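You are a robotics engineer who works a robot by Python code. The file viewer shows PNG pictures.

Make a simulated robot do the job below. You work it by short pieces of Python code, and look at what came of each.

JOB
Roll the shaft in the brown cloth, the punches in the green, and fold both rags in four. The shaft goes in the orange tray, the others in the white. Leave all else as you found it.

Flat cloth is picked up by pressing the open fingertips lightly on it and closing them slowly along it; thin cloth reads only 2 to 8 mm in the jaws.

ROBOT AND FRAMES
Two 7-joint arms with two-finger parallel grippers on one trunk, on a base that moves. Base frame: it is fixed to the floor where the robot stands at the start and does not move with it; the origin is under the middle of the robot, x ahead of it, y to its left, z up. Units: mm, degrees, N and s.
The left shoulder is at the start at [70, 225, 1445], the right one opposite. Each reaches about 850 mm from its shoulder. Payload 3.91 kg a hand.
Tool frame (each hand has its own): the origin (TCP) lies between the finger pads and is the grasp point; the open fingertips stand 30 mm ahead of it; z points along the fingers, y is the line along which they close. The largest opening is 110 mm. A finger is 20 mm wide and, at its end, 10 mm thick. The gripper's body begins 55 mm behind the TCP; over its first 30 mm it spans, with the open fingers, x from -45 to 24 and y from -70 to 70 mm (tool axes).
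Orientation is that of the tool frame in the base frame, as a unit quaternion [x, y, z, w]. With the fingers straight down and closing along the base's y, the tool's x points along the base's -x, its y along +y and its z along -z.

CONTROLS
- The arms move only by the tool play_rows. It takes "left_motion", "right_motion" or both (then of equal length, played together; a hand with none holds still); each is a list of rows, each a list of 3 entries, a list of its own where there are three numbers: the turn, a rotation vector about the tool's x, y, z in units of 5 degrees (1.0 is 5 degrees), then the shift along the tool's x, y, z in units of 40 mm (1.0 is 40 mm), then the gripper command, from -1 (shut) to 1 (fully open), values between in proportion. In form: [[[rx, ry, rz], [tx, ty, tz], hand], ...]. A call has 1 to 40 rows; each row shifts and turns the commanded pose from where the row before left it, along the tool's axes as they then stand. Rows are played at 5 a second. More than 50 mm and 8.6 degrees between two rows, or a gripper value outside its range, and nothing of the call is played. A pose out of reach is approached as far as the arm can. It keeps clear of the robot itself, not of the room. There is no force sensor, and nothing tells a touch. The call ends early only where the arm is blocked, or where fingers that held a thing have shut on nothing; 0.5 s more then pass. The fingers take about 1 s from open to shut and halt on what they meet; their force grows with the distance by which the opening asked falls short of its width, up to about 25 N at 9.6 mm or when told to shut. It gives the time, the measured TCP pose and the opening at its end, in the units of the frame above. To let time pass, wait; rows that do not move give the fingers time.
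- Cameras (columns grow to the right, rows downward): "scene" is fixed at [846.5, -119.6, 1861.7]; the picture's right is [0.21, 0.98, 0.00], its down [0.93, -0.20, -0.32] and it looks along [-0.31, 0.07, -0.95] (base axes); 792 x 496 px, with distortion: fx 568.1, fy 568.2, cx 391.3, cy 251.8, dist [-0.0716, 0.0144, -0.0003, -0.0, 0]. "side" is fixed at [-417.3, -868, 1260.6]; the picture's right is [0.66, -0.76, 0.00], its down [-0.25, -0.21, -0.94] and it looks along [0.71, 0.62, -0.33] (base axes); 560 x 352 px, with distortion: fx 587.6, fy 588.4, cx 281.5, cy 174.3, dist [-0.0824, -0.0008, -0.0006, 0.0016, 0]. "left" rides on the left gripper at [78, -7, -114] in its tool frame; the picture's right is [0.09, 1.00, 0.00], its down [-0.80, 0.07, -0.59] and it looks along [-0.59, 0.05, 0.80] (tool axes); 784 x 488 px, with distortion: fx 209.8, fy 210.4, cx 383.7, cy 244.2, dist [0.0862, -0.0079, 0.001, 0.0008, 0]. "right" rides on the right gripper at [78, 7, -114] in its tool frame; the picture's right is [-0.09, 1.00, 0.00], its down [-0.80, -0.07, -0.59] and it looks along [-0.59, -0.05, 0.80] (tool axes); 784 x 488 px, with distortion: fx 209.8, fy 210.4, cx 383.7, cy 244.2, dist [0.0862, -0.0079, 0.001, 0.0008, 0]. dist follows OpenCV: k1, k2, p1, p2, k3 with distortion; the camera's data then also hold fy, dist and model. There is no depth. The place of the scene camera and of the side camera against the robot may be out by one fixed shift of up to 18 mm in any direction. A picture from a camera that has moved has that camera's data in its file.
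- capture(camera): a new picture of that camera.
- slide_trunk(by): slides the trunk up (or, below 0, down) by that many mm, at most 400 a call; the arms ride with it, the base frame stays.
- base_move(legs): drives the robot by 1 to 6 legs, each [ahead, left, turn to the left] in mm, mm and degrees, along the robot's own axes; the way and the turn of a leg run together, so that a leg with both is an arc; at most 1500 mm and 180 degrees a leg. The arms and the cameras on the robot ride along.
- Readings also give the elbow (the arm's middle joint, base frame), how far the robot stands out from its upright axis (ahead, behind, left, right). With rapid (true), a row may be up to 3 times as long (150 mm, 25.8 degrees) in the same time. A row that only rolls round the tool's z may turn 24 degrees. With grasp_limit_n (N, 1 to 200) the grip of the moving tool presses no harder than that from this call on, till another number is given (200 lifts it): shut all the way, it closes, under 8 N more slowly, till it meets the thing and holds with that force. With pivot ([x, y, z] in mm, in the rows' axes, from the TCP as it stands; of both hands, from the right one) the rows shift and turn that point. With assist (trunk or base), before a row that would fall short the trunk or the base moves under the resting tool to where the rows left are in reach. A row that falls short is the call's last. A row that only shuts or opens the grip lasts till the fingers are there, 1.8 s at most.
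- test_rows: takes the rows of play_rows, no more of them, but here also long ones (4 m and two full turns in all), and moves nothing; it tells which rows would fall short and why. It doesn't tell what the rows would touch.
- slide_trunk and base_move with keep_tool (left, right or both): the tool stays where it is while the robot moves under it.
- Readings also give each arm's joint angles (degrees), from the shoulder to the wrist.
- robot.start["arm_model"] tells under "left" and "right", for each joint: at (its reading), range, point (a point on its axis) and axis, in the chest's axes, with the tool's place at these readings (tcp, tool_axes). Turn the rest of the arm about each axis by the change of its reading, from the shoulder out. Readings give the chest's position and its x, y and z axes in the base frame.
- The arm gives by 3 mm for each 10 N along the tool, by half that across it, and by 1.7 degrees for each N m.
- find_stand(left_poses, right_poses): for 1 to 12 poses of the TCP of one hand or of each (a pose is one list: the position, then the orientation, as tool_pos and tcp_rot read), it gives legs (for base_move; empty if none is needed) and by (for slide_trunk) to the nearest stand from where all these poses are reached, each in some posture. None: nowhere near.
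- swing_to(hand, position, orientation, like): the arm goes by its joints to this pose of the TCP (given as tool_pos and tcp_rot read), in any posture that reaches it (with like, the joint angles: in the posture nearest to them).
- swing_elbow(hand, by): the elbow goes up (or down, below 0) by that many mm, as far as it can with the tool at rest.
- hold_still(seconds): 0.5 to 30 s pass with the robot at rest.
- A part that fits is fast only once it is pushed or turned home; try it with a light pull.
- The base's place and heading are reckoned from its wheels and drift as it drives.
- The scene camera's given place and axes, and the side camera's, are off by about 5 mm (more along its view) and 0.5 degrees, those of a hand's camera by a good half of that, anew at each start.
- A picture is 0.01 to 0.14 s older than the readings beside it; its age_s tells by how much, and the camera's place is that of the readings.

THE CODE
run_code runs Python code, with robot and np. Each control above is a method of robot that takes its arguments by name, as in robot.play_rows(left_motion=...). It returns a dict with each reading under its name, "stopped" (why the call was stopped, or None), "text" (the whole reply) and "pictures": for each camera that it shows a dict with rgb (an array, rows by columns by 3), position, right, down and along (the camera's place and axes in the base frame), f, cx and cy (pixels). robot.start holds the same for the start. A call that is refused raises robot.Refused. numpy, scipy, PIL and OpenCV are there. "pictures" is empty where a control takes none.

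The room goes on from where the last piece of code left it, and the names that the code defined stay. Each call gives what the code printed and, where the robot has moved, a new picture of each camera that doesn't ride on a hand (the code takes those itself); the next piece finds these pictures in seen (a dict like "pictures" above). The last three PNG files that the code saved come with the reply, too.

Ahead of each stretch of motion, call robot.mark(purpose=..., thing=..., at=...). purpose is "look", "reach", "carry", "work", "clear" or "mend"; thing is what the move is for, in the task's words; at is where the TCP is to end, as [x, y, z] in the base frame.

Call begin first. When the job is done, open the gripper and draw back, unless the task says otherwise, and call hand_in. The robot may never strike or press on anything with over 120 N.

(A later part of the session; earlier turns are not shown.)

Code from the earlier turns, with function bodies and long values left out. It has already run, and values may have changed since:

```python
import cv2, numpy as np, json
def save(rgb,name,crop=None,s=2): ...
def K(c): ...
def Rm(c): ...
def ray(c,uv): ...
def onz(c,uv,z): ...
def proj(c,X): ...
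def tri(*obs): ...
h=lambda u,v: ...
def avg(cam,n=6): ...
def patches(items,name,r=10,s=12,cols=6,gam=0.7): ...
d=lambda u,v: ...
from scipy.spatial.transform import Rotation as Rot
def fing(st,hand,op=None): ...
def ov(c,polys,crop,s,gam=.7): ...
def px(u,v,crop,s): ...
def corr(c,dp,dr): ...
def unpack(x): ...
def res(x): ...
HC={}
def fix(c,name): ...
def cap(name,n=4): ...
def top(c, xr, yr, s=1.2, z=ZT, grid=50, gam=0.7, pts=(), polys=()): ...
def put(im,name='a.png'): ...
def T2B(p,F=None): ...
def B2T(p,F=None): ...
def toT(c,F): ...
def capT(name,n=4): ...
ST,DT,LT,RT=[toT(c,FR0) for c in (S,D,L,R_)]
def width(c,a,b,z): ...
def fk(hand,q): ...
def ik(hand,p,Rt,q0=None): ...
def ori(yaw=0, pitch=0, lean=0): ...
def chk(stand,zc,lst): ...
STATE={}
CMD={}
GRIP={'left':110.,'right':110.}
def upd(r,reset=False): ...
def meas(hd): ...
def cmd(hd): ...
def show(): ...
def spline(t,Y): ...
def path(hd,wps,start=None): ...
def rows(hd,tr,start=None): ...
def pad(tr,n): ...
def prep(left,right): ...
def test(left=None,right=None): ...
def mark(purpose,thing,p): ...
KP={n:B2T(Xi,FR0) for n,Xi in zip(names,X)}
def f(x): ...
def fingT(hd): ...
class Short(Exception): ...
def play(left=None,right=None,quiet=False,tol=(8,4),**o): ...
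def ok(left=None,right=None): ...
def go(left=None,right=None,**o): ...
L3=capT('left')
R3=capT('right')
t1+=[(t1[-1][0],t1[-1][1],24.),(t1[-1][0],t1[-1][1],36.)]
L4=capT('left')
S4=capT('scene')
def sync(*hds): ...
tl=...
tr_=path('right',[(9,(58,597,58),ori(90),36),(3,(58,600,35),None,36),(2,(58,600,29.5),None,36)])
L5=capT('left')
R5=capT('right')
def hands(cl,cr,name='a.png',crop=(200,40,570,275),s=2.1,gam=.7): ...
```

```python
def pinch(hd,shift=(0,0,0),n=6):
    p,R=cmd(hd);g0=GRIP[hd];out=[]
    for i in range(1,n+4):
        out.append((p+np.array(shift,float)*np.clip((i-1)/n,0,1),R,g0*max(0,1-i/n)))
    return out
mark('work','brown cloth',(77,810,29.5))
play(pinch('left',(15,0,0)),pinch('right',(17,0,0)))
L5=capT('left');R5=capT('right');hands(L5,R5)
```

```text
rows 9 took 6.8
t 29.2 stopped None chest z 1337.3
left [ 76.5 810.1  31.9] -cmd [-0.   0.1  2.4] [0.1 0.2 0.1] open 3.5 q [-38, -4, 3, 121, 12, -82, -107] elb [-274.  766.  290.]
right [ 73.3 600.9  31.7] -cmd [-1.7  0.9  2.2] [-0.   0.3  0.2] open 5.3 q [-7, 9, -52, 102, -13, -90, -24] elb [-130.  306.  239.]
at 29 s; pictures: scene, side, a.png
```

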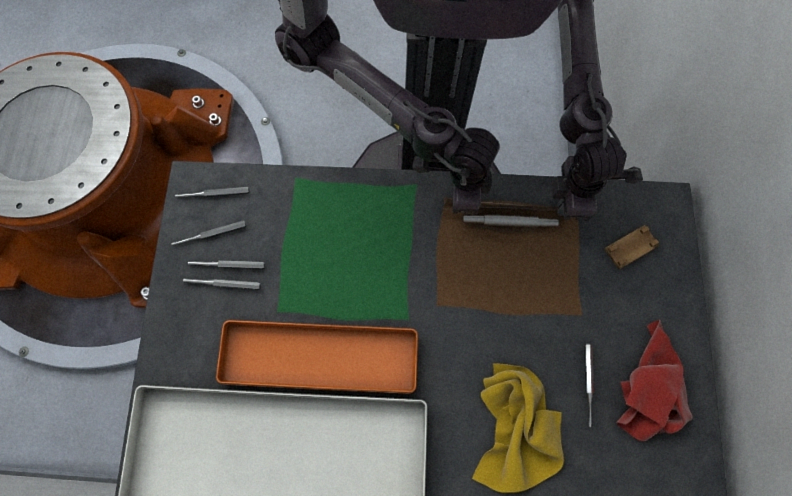

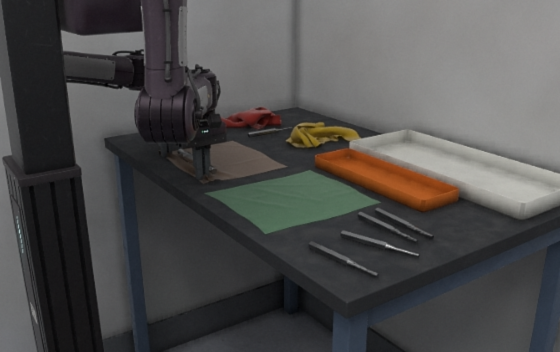

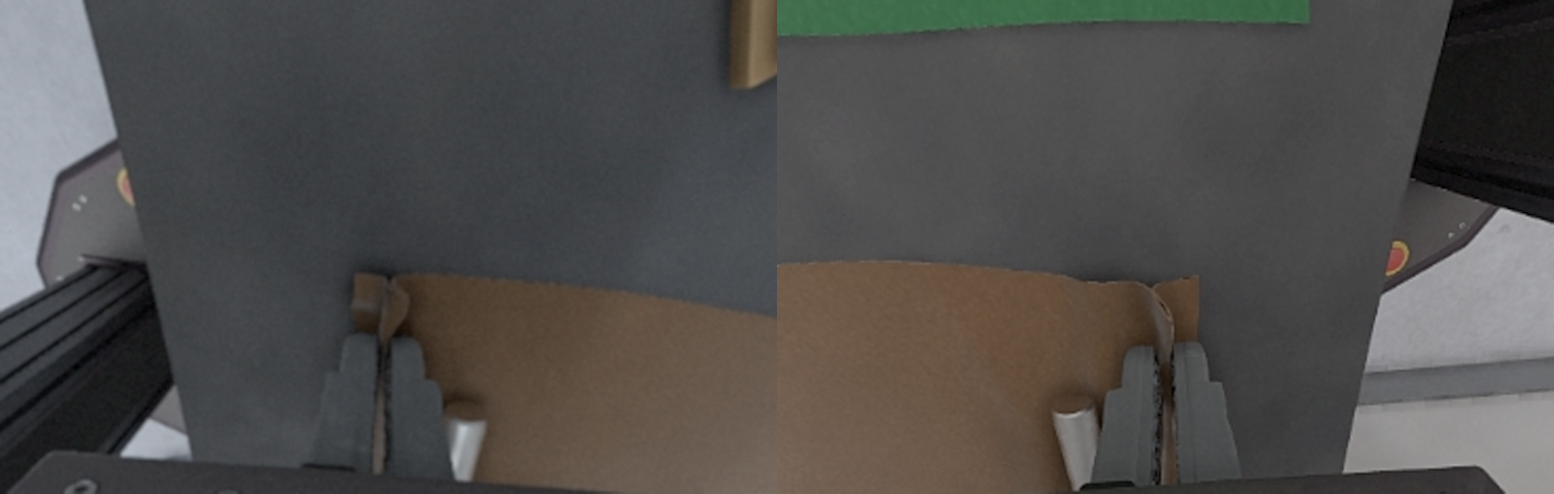

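```python
def tip(p,R): return np.array(p,float)-30*R[:,2]
def tw(n,p,R,g=None): return (n,tip(p,R),R,g)
arc=[(3,82,17,-5),(2,96,26,-12),(2,112,27,-22),(3,127,24,-30)]
mark('work','brown cloth',tip((127,810,24),ori(-90,-30)))
tl=path('left',[tw(n,(u+1,810,z),ori(-90,pt),0) for n,u,z,pt in arc])
tr_=path('right',[tw(n,(u,600,z),ori(90,pt),0) for n,u,z,pt in arc])
go(tl,tr_)
L5=capT('left');R5=capT('right');hands(L5,R5)
def sz(c,P0,r=90,s=8,gam=.7):
    u,v=proj(c,np.array(P0,float)).round().astype(int);H,W=c['rgb'].shape[:2]
    rx,ry=(r if np.ndim(r) else (r,r*2//3))
    u=int(np.clip(u,rx,W-rx));v=int(np.clip(v,ry,H-ry))
    return ov(c,[],(u-rx,v-ry,u+rx,v+ry),s,gam)
S5=capT('scene');D5=capT('side')
put(np.vstack([sz(S5,(130,705,10),(100,40),7),sz(D5,(130,705,10),(70,30),10)]),'b.png')
```

```text
right hand would fall short: row 8, 9, 10 (row 8: the arm would meet the robot's body; short by 8.0 mm and 4.0 degrees; another posture of the arm reaches the last pose; with assist the robot looks for a place from which the rows are in reach)
Traceback (most recent call last):
  File "code21", line 8, in <module>
    go(tl,tr_)
    ~~^^^^^^^^
  File "code16", line 7, in go
    ok(left,right);return play(left,right,**o)
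    ~~^^^^^^^^^^^^
  File "code16", line 5, in ok
    if 'every row is in reach' not in t: print(t);raise Short()
                                                  ^^^^^^^^^^^^^
Short
at 29 s; pictures: scene, side
```

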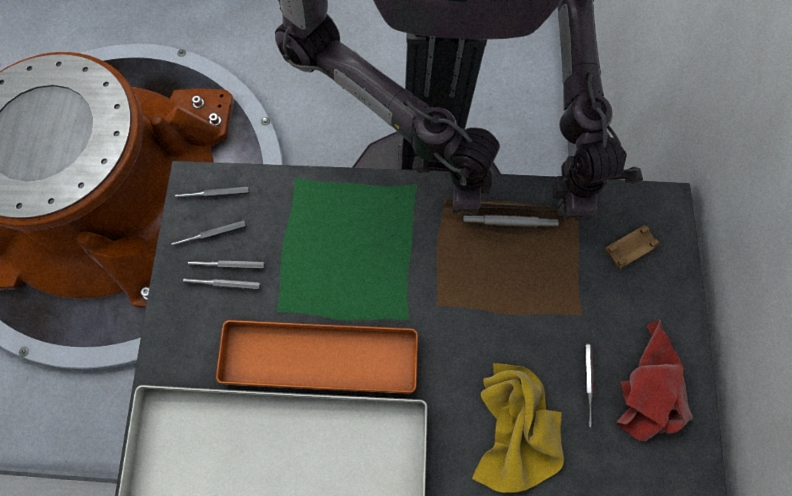

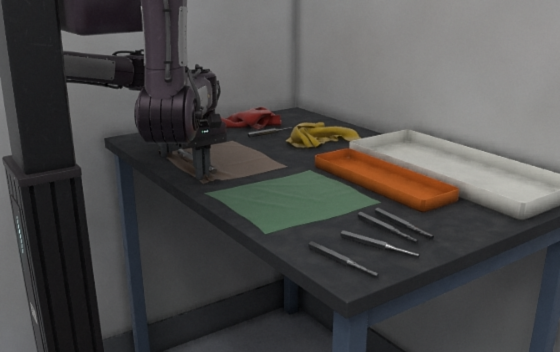

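```python
def isok(left=None,right=None):
    n,kw,tr=prep(left,right)
    return 'every row is in reach' in robot.test_rows(**kw)['text']
for m in(22,18,14,10):
    tr_=path('right',[tw(n,(u,600,z),ori(90,pt*m/30),0) for n,u,z,pt in arc])
    if isok(None,tr_): break
m-=2;print(m)
tl=path('left',[tw(n,(u+1,810,z),ori(-90,pt*m/30),0) for n,u,z,pt in arc])
tr_=path('right',[tw(n,(u,600,z),ori(90,pt*m/30),0) for n,u,z,pt in arc])
mark('work','brown cloth',tl[-1][0])
go(tl,tr_)
def sz(c,P0,r=90,s=8,gam=.7):
    u,v=proj(c,np.array(P0,float)).round().astype(int);H,W=c['rgb'].shape[:2]
    rx,ry=(r if np.ndim(r) else (r,r*2//3))
    u=int(np.clip(u,rx,W-rx));v=int(np.clip(v,ry,H-ry))
    return ov(c,[],(u-rx,v-ry,u+rx,v+ry),s,gam)
V={}
def look(P0=None,hd=True,name='a.png'):
    for k in('scene','side','left','right'): V[k]=capT(k)
    ims=[]
    if P0 is not None: ims.append(np.hstack([sz(V['scene'],P0,(97,50),4),sz(V['side'],P0,(55,29),776/110)[:400]]))
    if hd: ims.append(np.hstack([ov(V[k],[],(190,40,578,275),2) for k in('left','right')]))
    put(np.vstack(ims),name)
look((130,705,10))
```

```text
20
rows 10 took 3.9
t 33.1 stopped None chest z 1337.8
left [138.1 810.6  51.7] -cmd [-0.2  0.6 -0.5] [-0.2 -0.2  0. ] open 2.1 q [-14, 5, -3, 105, 16, -111, -103] elb [-158.  813.  243.]
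right [136.7 601.2  52. ] -cmd [-0.5  1.2 -0.2] [0.  0.1 0.1] open 2.1 q [2, -7, -43, 85, 31, -109, -77] elb [-80. 388. 243.]
at 33 s; pictures: scene, side, a.png
```

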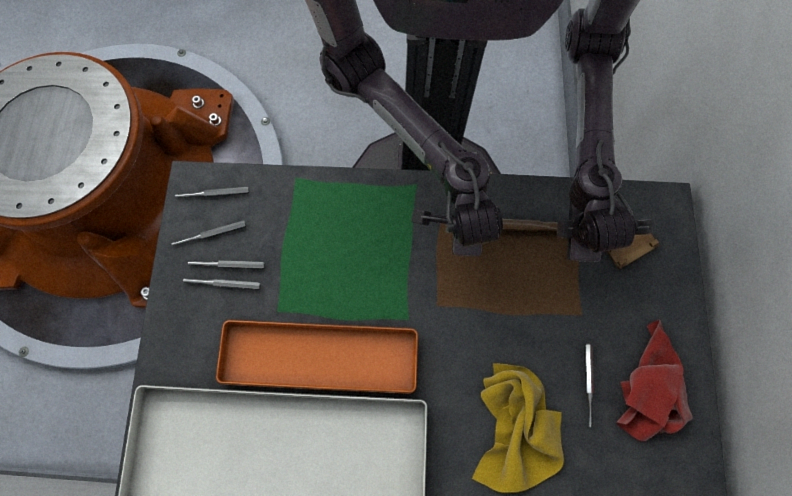

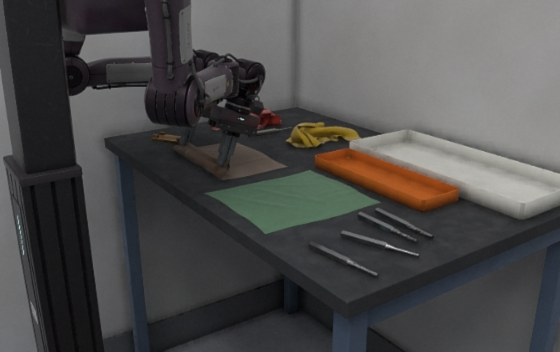

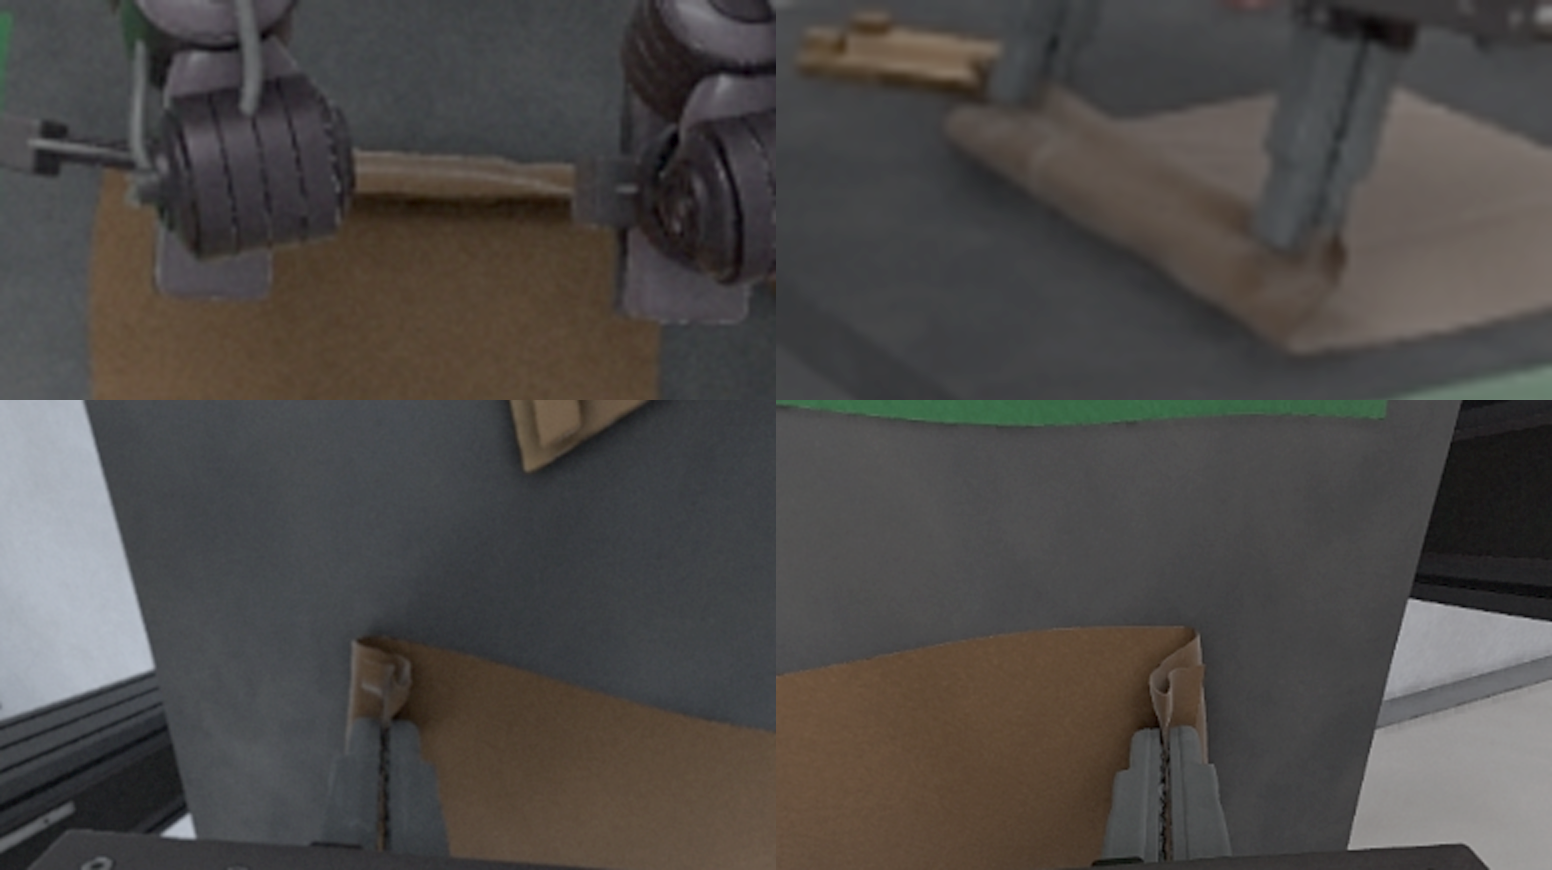

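```python
def tri3(ur,vr,z,s=4,keys=('left','scene','right'),name='a.png',gam=.6):
    put(np.vstack([top(V[k],ur,vr,s,z=z,grid=20,gam=gam) for k in keys]),name)
tri3((80,180),(540,870),12,4.2)
```

```text
at 33 s; pictures: a.png
```

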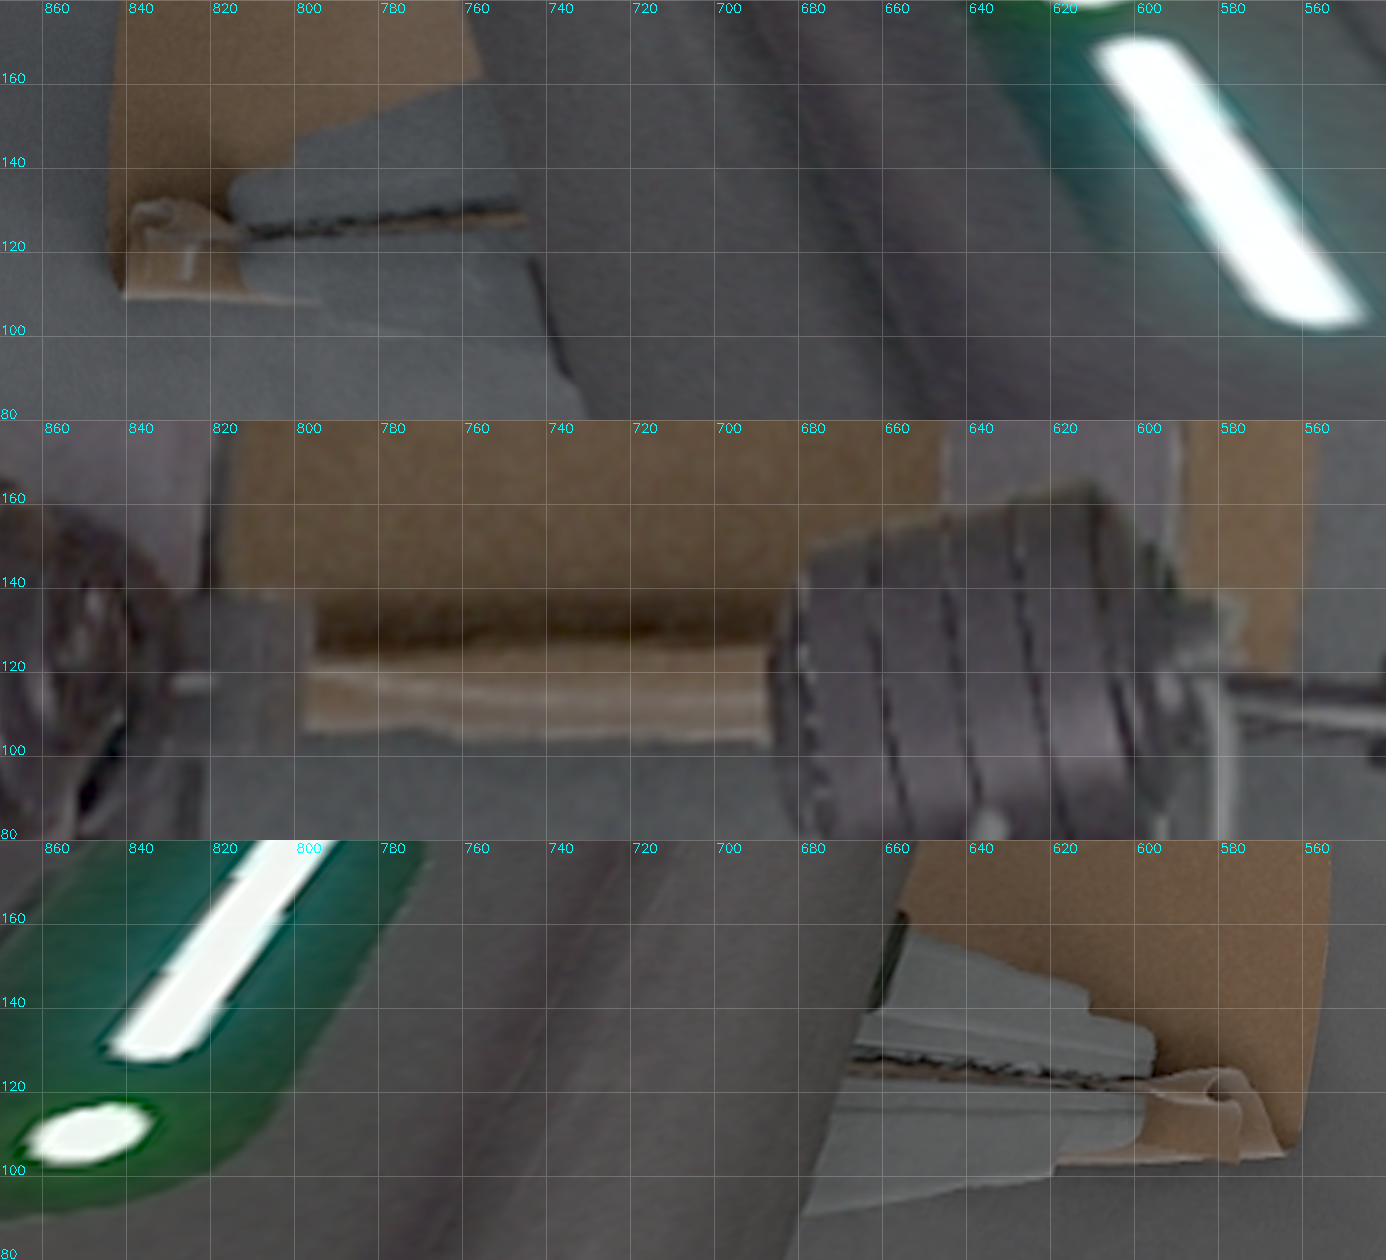

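```python
mark('work','brown cloth',tip((141,810,11),ori(-90,-20)))
def rel(hd,yaw,v,du):
    R=ori(yaw,-20)
    t=path(hd,[tw(2,(136+du,v,19),R,0),tw(2,(141+du,v,11),R,0)])
    t+=[(t[-1][0],R,14.)]
    return t
go(rel('left',-90,810,1),rel('right',90,600,0),quiet=True)
mark('clear','brown cloth',tip((160,810,50),ori(-90,-10)))
go(path('left',[tw(2,(153,810,24),ori(-90,-20),14),tw(3,(160,808,52),ori(-90,-10),14)]),path('right',[tw(2,(152,600,24),ori(90,-20),14),tw(3,(160,590,52),ori(90,-10),14)]))
look((130,705,10));tri3((90,210),(540,870),8,3.6,name='b.png')
```

```text
right hand would fall short: row 3, 4 (row 3: the arm would meet the robot's body; short by 6.0 mm and 0.0 degrees; another posture of the arm reaches the last pose; with assist the robot looks for a place from which the rows are in reach)
Traceback (most recent call last):
  File "code24", line 8, in <module>
    go(rel('left',-90,810,1),rel('right',90,600,0),quiet=True)
    ~~^^^^^^^^^^^^^^^^^^^^^^^^^^^^^^^^^^^^^^^^^^^^^^^^^^^^^^^^
  File "code16", line 7, in go
    ok(left,right);return play(left,right,**o)
    ~~^^^^^^^^^^^^
  File "code16", line 5, in ok
    if 'every row is in reach' not in t: print(t);raise Short()
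                                                  ^^^^^^^^^^^^^
Short
at 33 s; pictures: scene, side
```

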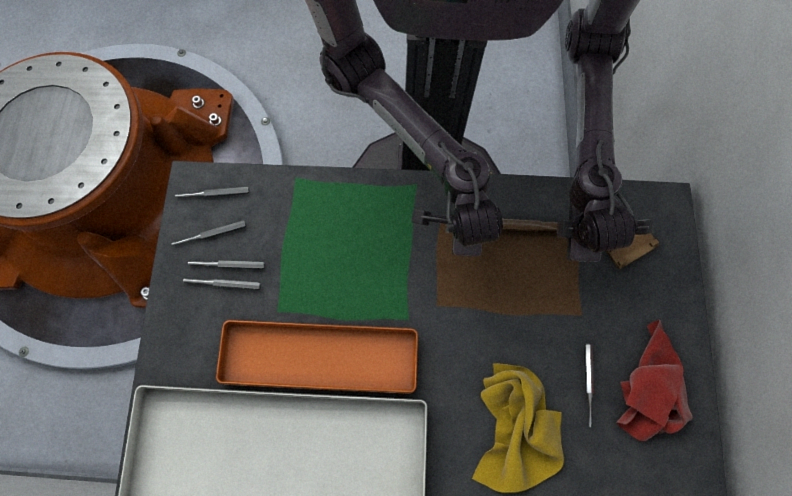

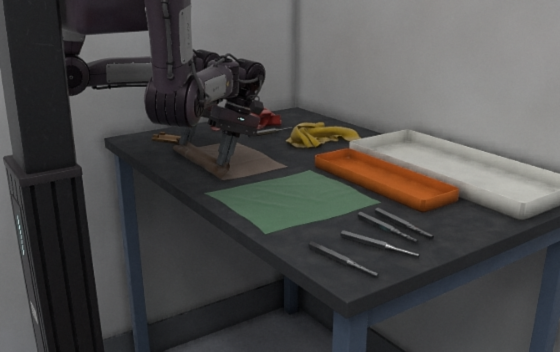

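```python
def rel(hd,yaw,v,du,pt):
    R=ori(yaw,pt)
    t=path(hd,[tw(2,(136+du,v,19),ori(yaw,(pt-20)/2),0),tw(2,(141+du,v,11),R,0)])
    t+=[(t[-1][0],R,14.)]
    return t
mark('work','brown cloth',tip((141,810,11),ori(-90,-10)))
go(rel('left',-90,810,1,-10),rel('right',90,600,0,-10),quiet=True)
mark('clear','brown cloth',tip((158,808,52),ori(-90,0)))
go(path('left',[tw(2,(152,810,24),ori(-90,-7),14),tw(3,(158,808,52),ori(-90,0),14)]),path('right',[tw(2,(151,600,24),ori(90,-7),14),tw(3,(158,585,52),ori(90,0),14)]))
look((130,705,10));tri3((90,210),(540,870),8,3.6,name='b.png')
```

```text
rows 5 took 1.5
t 36.3 stopped None chest z 1337.8
left [157.6 807.5  81.9] -cmd [-0.4 -0.5 -0.1] [0.1 0.1 0.1] open 14.0 q [-23, 2, -1, 119, 16, -96, -104] elb [-201.  799.  254.]
right [157.  585.5  81.1] -cmd [-1.   0.5 -0.9] [0.5 0.2 0.2] open 14.0 q [2, 5, -54, 101, 33, -99, -69] elb [-81. 326. 238.]
at 36 s; pictures: scene, side, a.png, b.png
```

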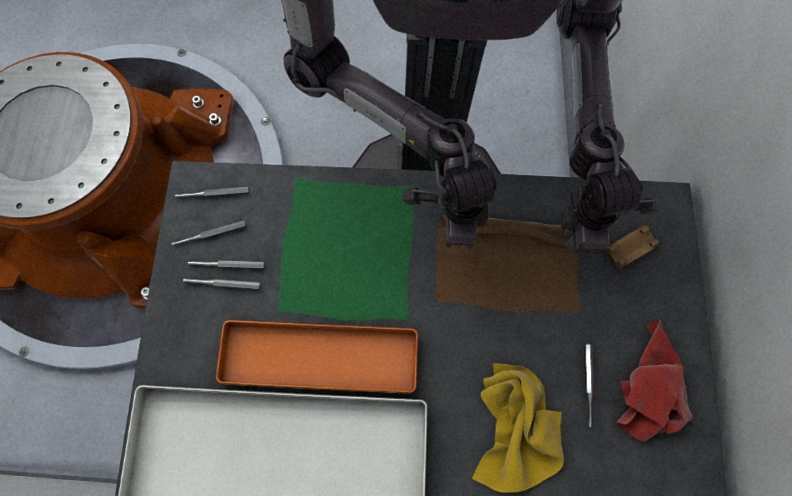

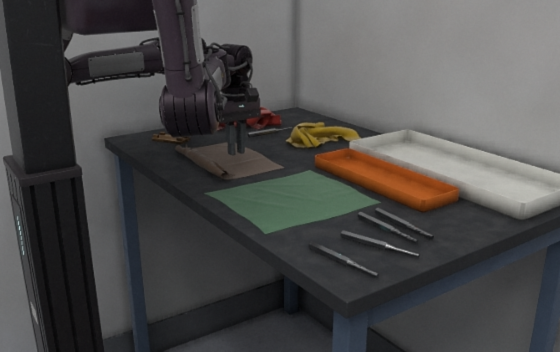

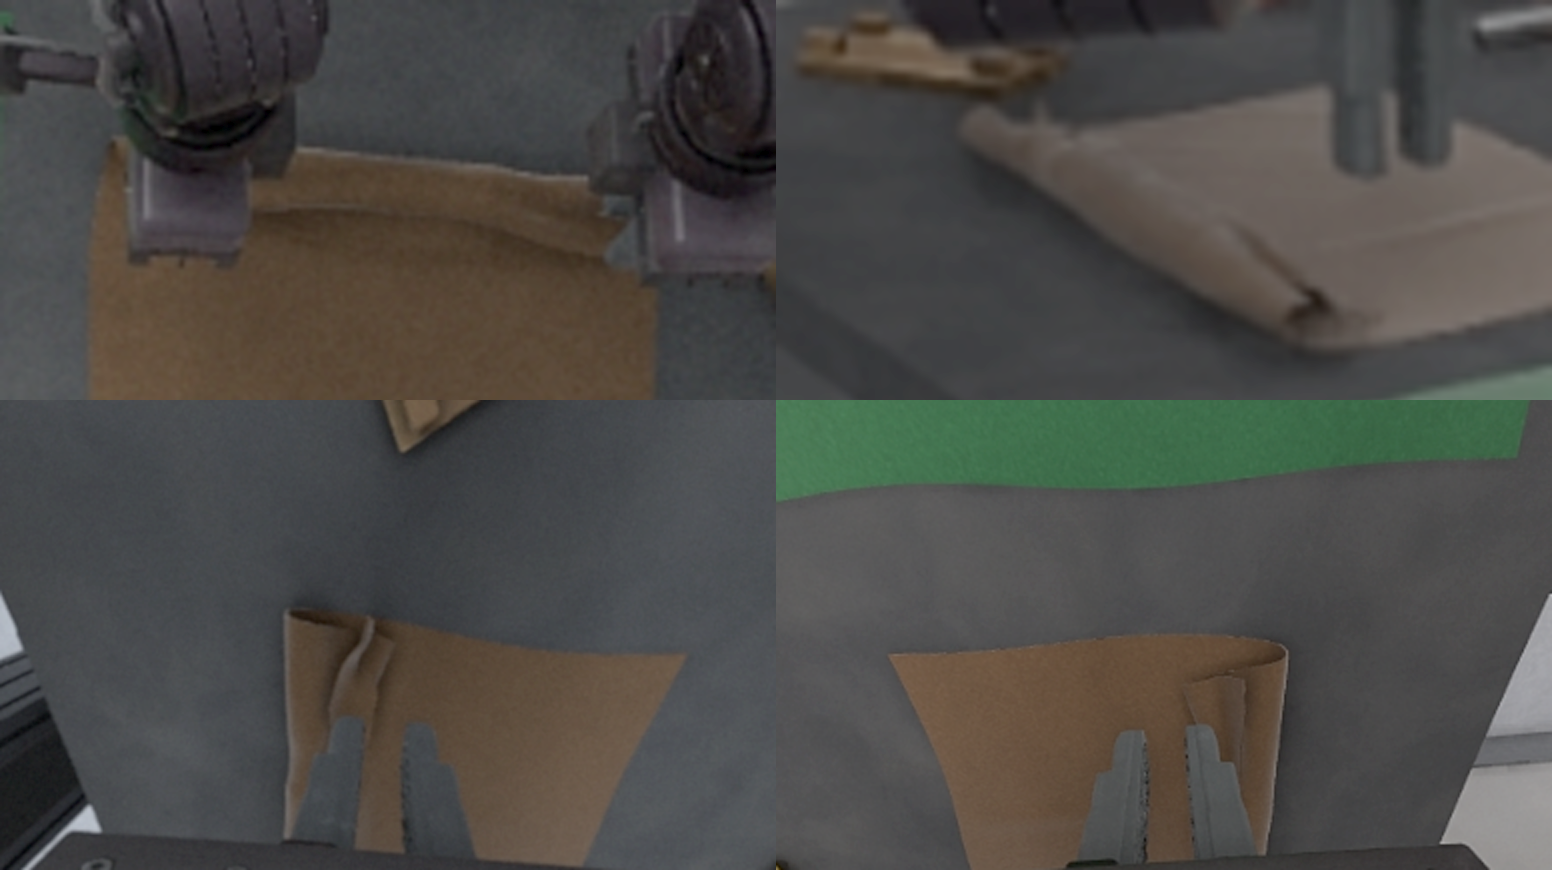

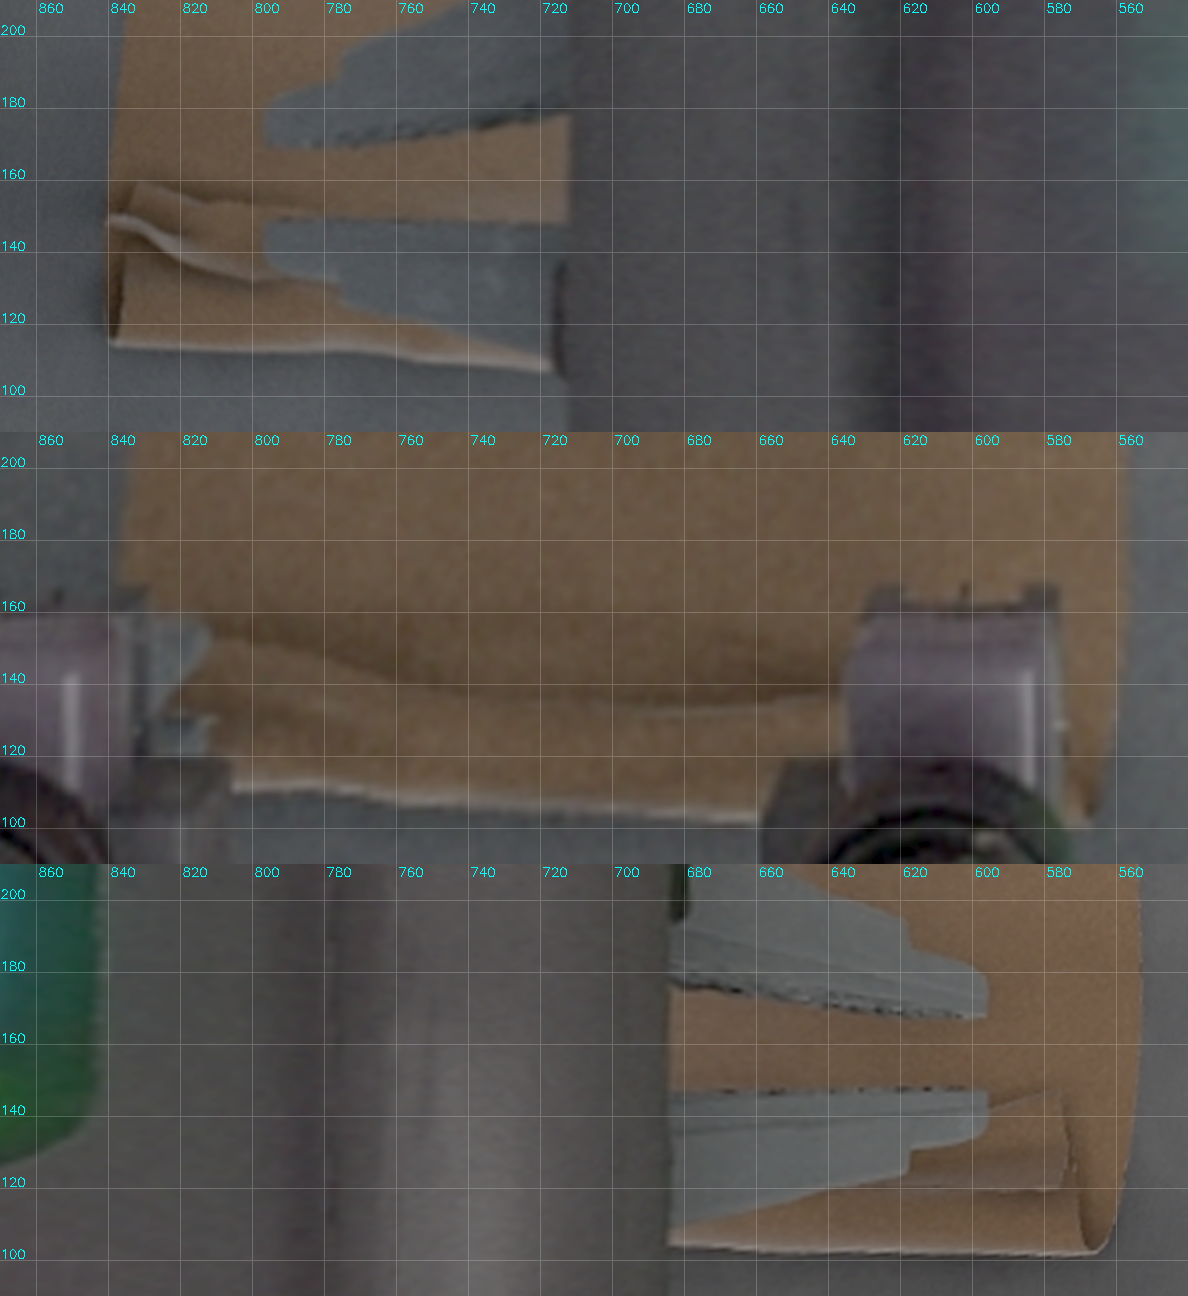

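```python
OFF={'left':np.array([1.3,0,0]),'right':np.array([0.,0,0])}
YAW={'left':-90,'right':90}
def oriR(hd,pitch,skew=0): return Rot.from_euler('z',skew,degrees=True).as_matrix()@ori(YAW[hd],pitch)
def grasp_pose(hd,c,pitch,depth,side=0,skew=0):
    # roll axis point c; tips reach 'depth' past the axis; 'side' shifts the hand forward along its closing line
    R=oriR(hd,pitch,skew);f=R[:,1]*np.sign(R[0,1])
    return np.array(c,float)+OFF[hd]+R[:,2]*(depth-30)+f*side,R
uc=lambda v:118.3+.047*(v-705)
VH={'left':775,'right':635};sk=-2.7
def tuck(hd,p0,p1):
    c=np.array([uc(VH[hd]),VH[hd],11.5])
    t=path(hd,[(5,*grasp_pose(hd,c,p0,-24,11,sk),48),(3,*grasp_pose(hd,c,p0,4,11,sk),48),(4,*grasp_pose(hd,c,p0,4,0,sk),20)])
    t+=[(t[-1][0],t[-1][1],8.)]
    n=7;t2=[]
    for i in range(1,n+1):
        pt=p0+(p1-p0)*i/n
        t2.append((*grasp_pose(hd,c+[11.5*np.radians(p0-pt),0,0],pt,4,0,sk),8.))
    return t,t2
for p1 in(-20,-15,-10):
    a1,a2=tuck('left',20,p1);b1,b2=tuck('right',20,p1)
    test(a1+a2,b1+b2)
```

```text
left_motion 20 max step 15.0 mm 5.7 deg
right_motion 20 max step 19.8 mm 5.7 deg
every row is in reach
left_motion 20 max step 15.0 mm 5.5 deg
right_motion 20 max step 19.8 mm 5.5 deg
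every row is in reach
left_motion 20 max step 15.0 mm 5.5 deg
right_motion 20 max step 19.8 mm 5.5 deg
every row is in reach
at 36 s; pictures: scene, side
```

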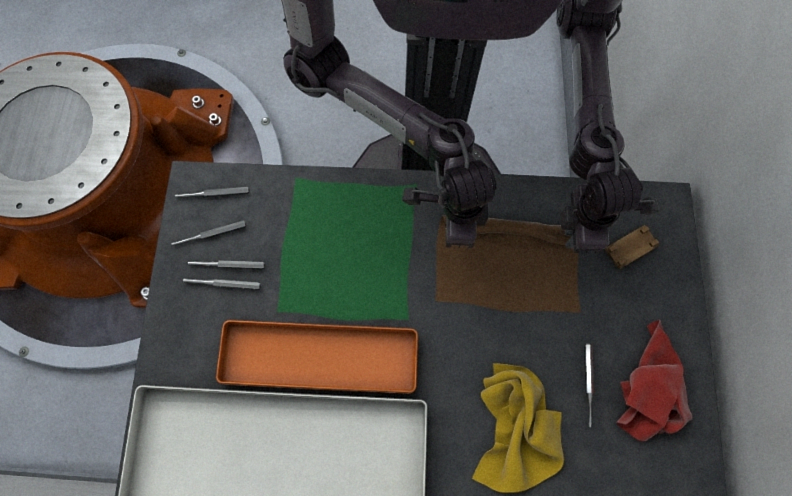

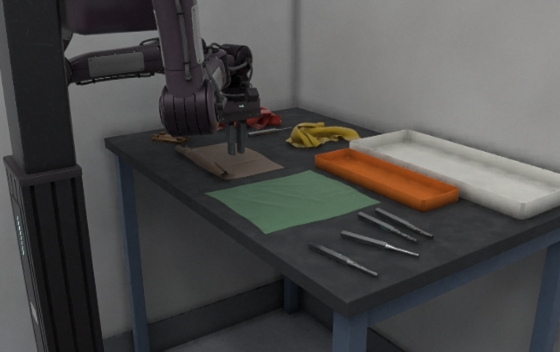

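```python
a1,a2=tuck('left',20,-20);b1,b2=tuck('right',20,-20)
mark('reach','shaft in the brown cloth',a1[-1][0])
play(a1,b1)
look((130,705,10));tri3((80,190),(540,870),8,3.6,name='b.png')
```

```text
rows 13 took 3.0
t 39.3 stopped None chest z 1337.1
left [113.4 774.7  35.8] -cmd [-0.7 -0.7 -0.1] [-0.1  0.1 -0.3] open 18.2 q [-45, -8, 1, 122, 3, -58, -103] elb [-298.  746.  312.]
right [105.8 635.9  35.9] -cmd [-0.3  0.5 -0. ] [0.  0.2 0. ] open 19.1 q [16, 10, -90, 95, 42, -84, -39] elb [-23. 301. 250.]
at 39 s; pictures: scene, side, a.png, b.png
```

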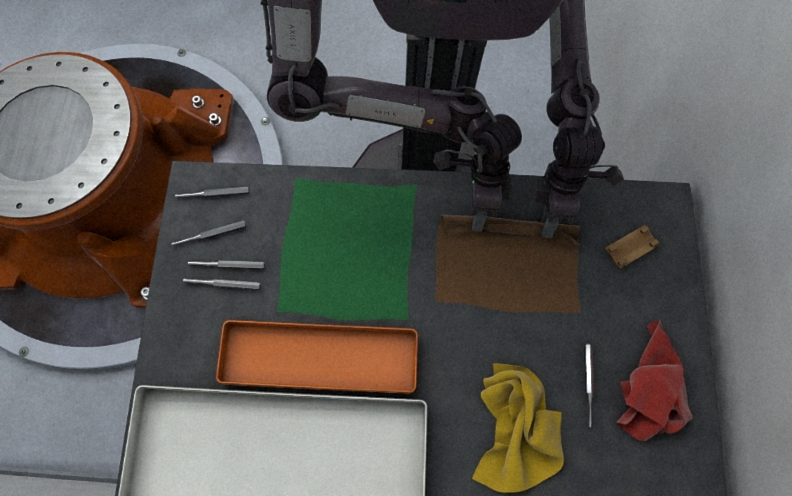

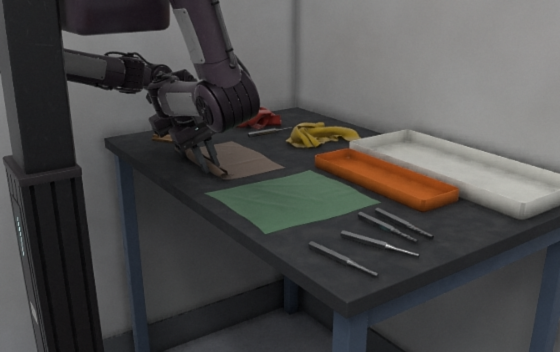

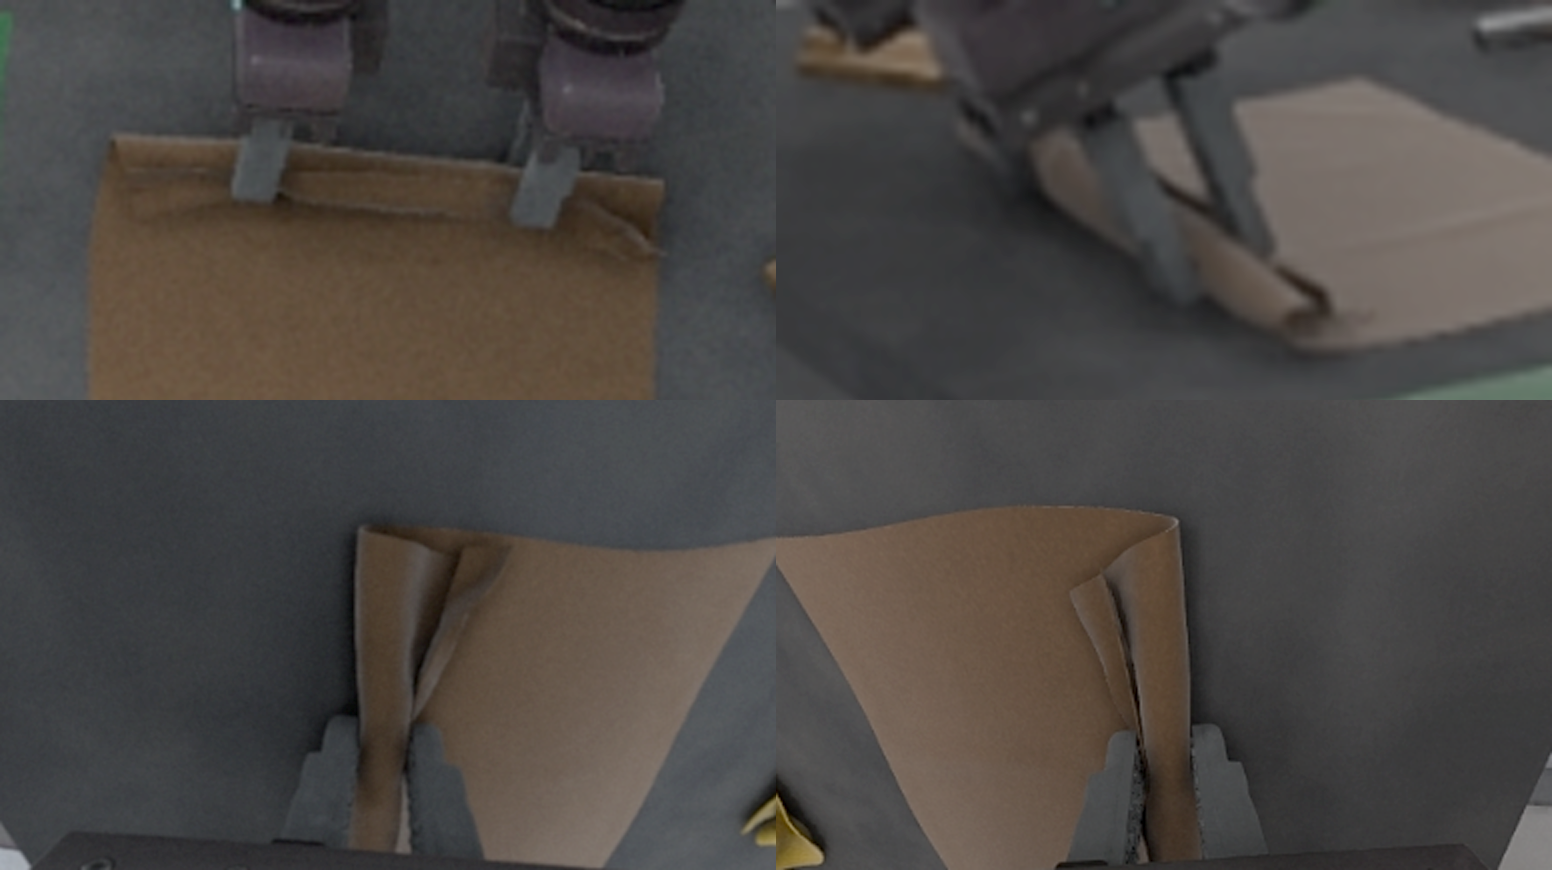

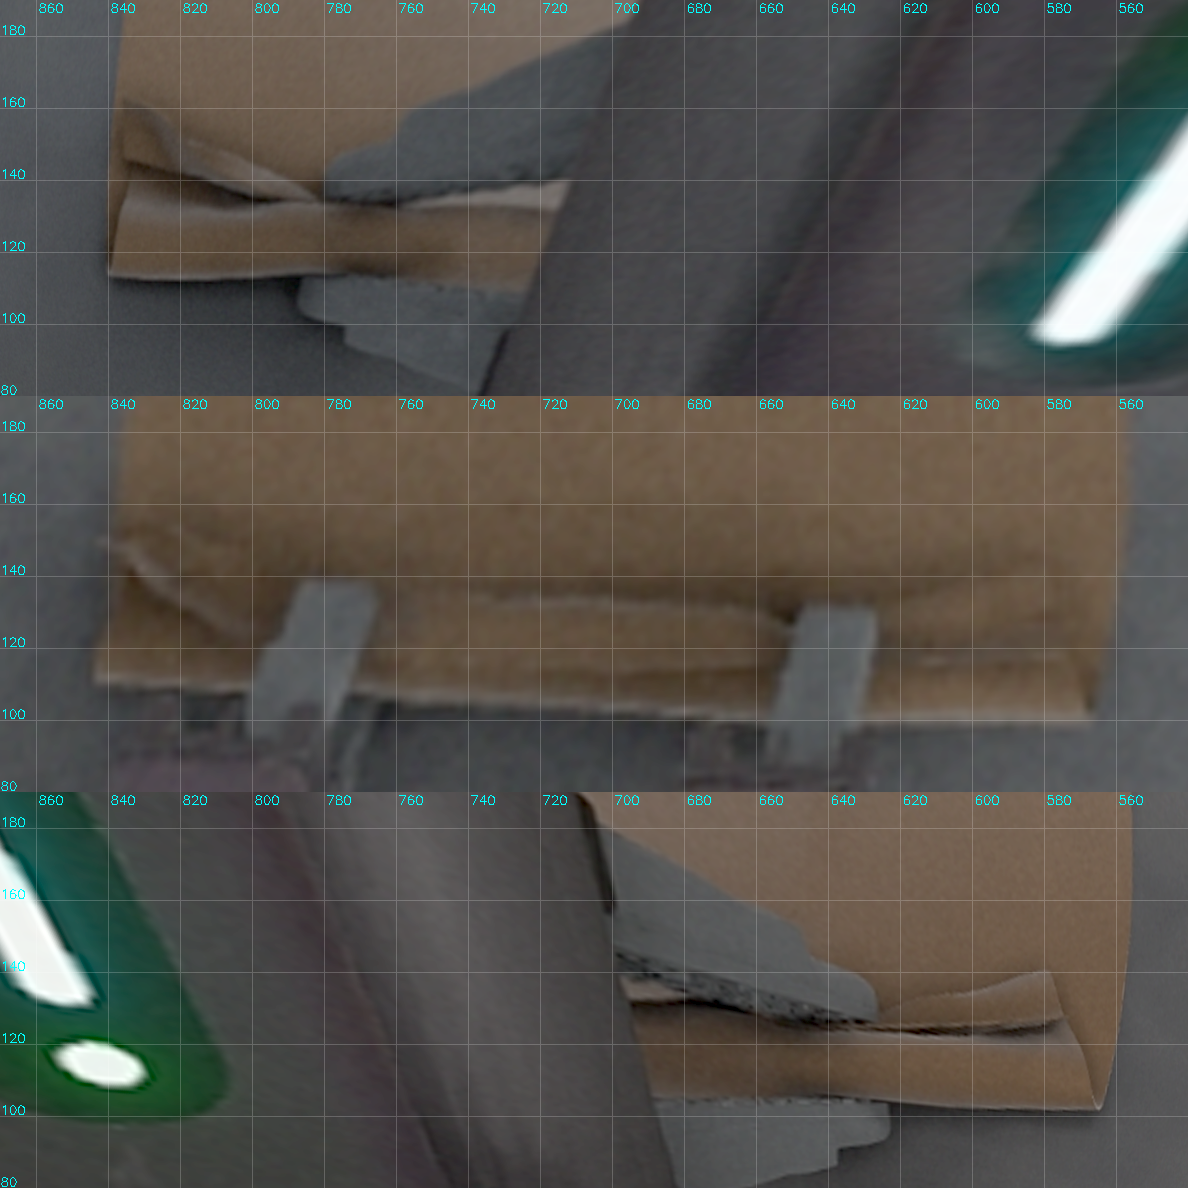

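```python
mark('work','shaft in the brown cloth',a2[-1][0])
go(a2,b2)
look((130,705,10));tri3((80,190),(540,870),8,3.6,name='b.png')
```

```text
rows 7 took 4.1
t 43.4 stopped None chest z 1337.4
left [139.3 774.6  36.5] -cmd [-0.5 -0.   0.6] [ 0.  -0.3 -0.3] open 18.2 q [-14, 4, -8, 103, 13, -109, -98] elb [-156.  806.  242.]
right [131.3 636.   36.6] -cmd [-0.6  1.4  0.7] [-0.1  0.3 -0.2] open 18.6 q [50, -2, -86, 64, -84, -20, 67] elb [125. 369. 347.]
at 43 s; pictures: scene, side, a.png, b.png
```

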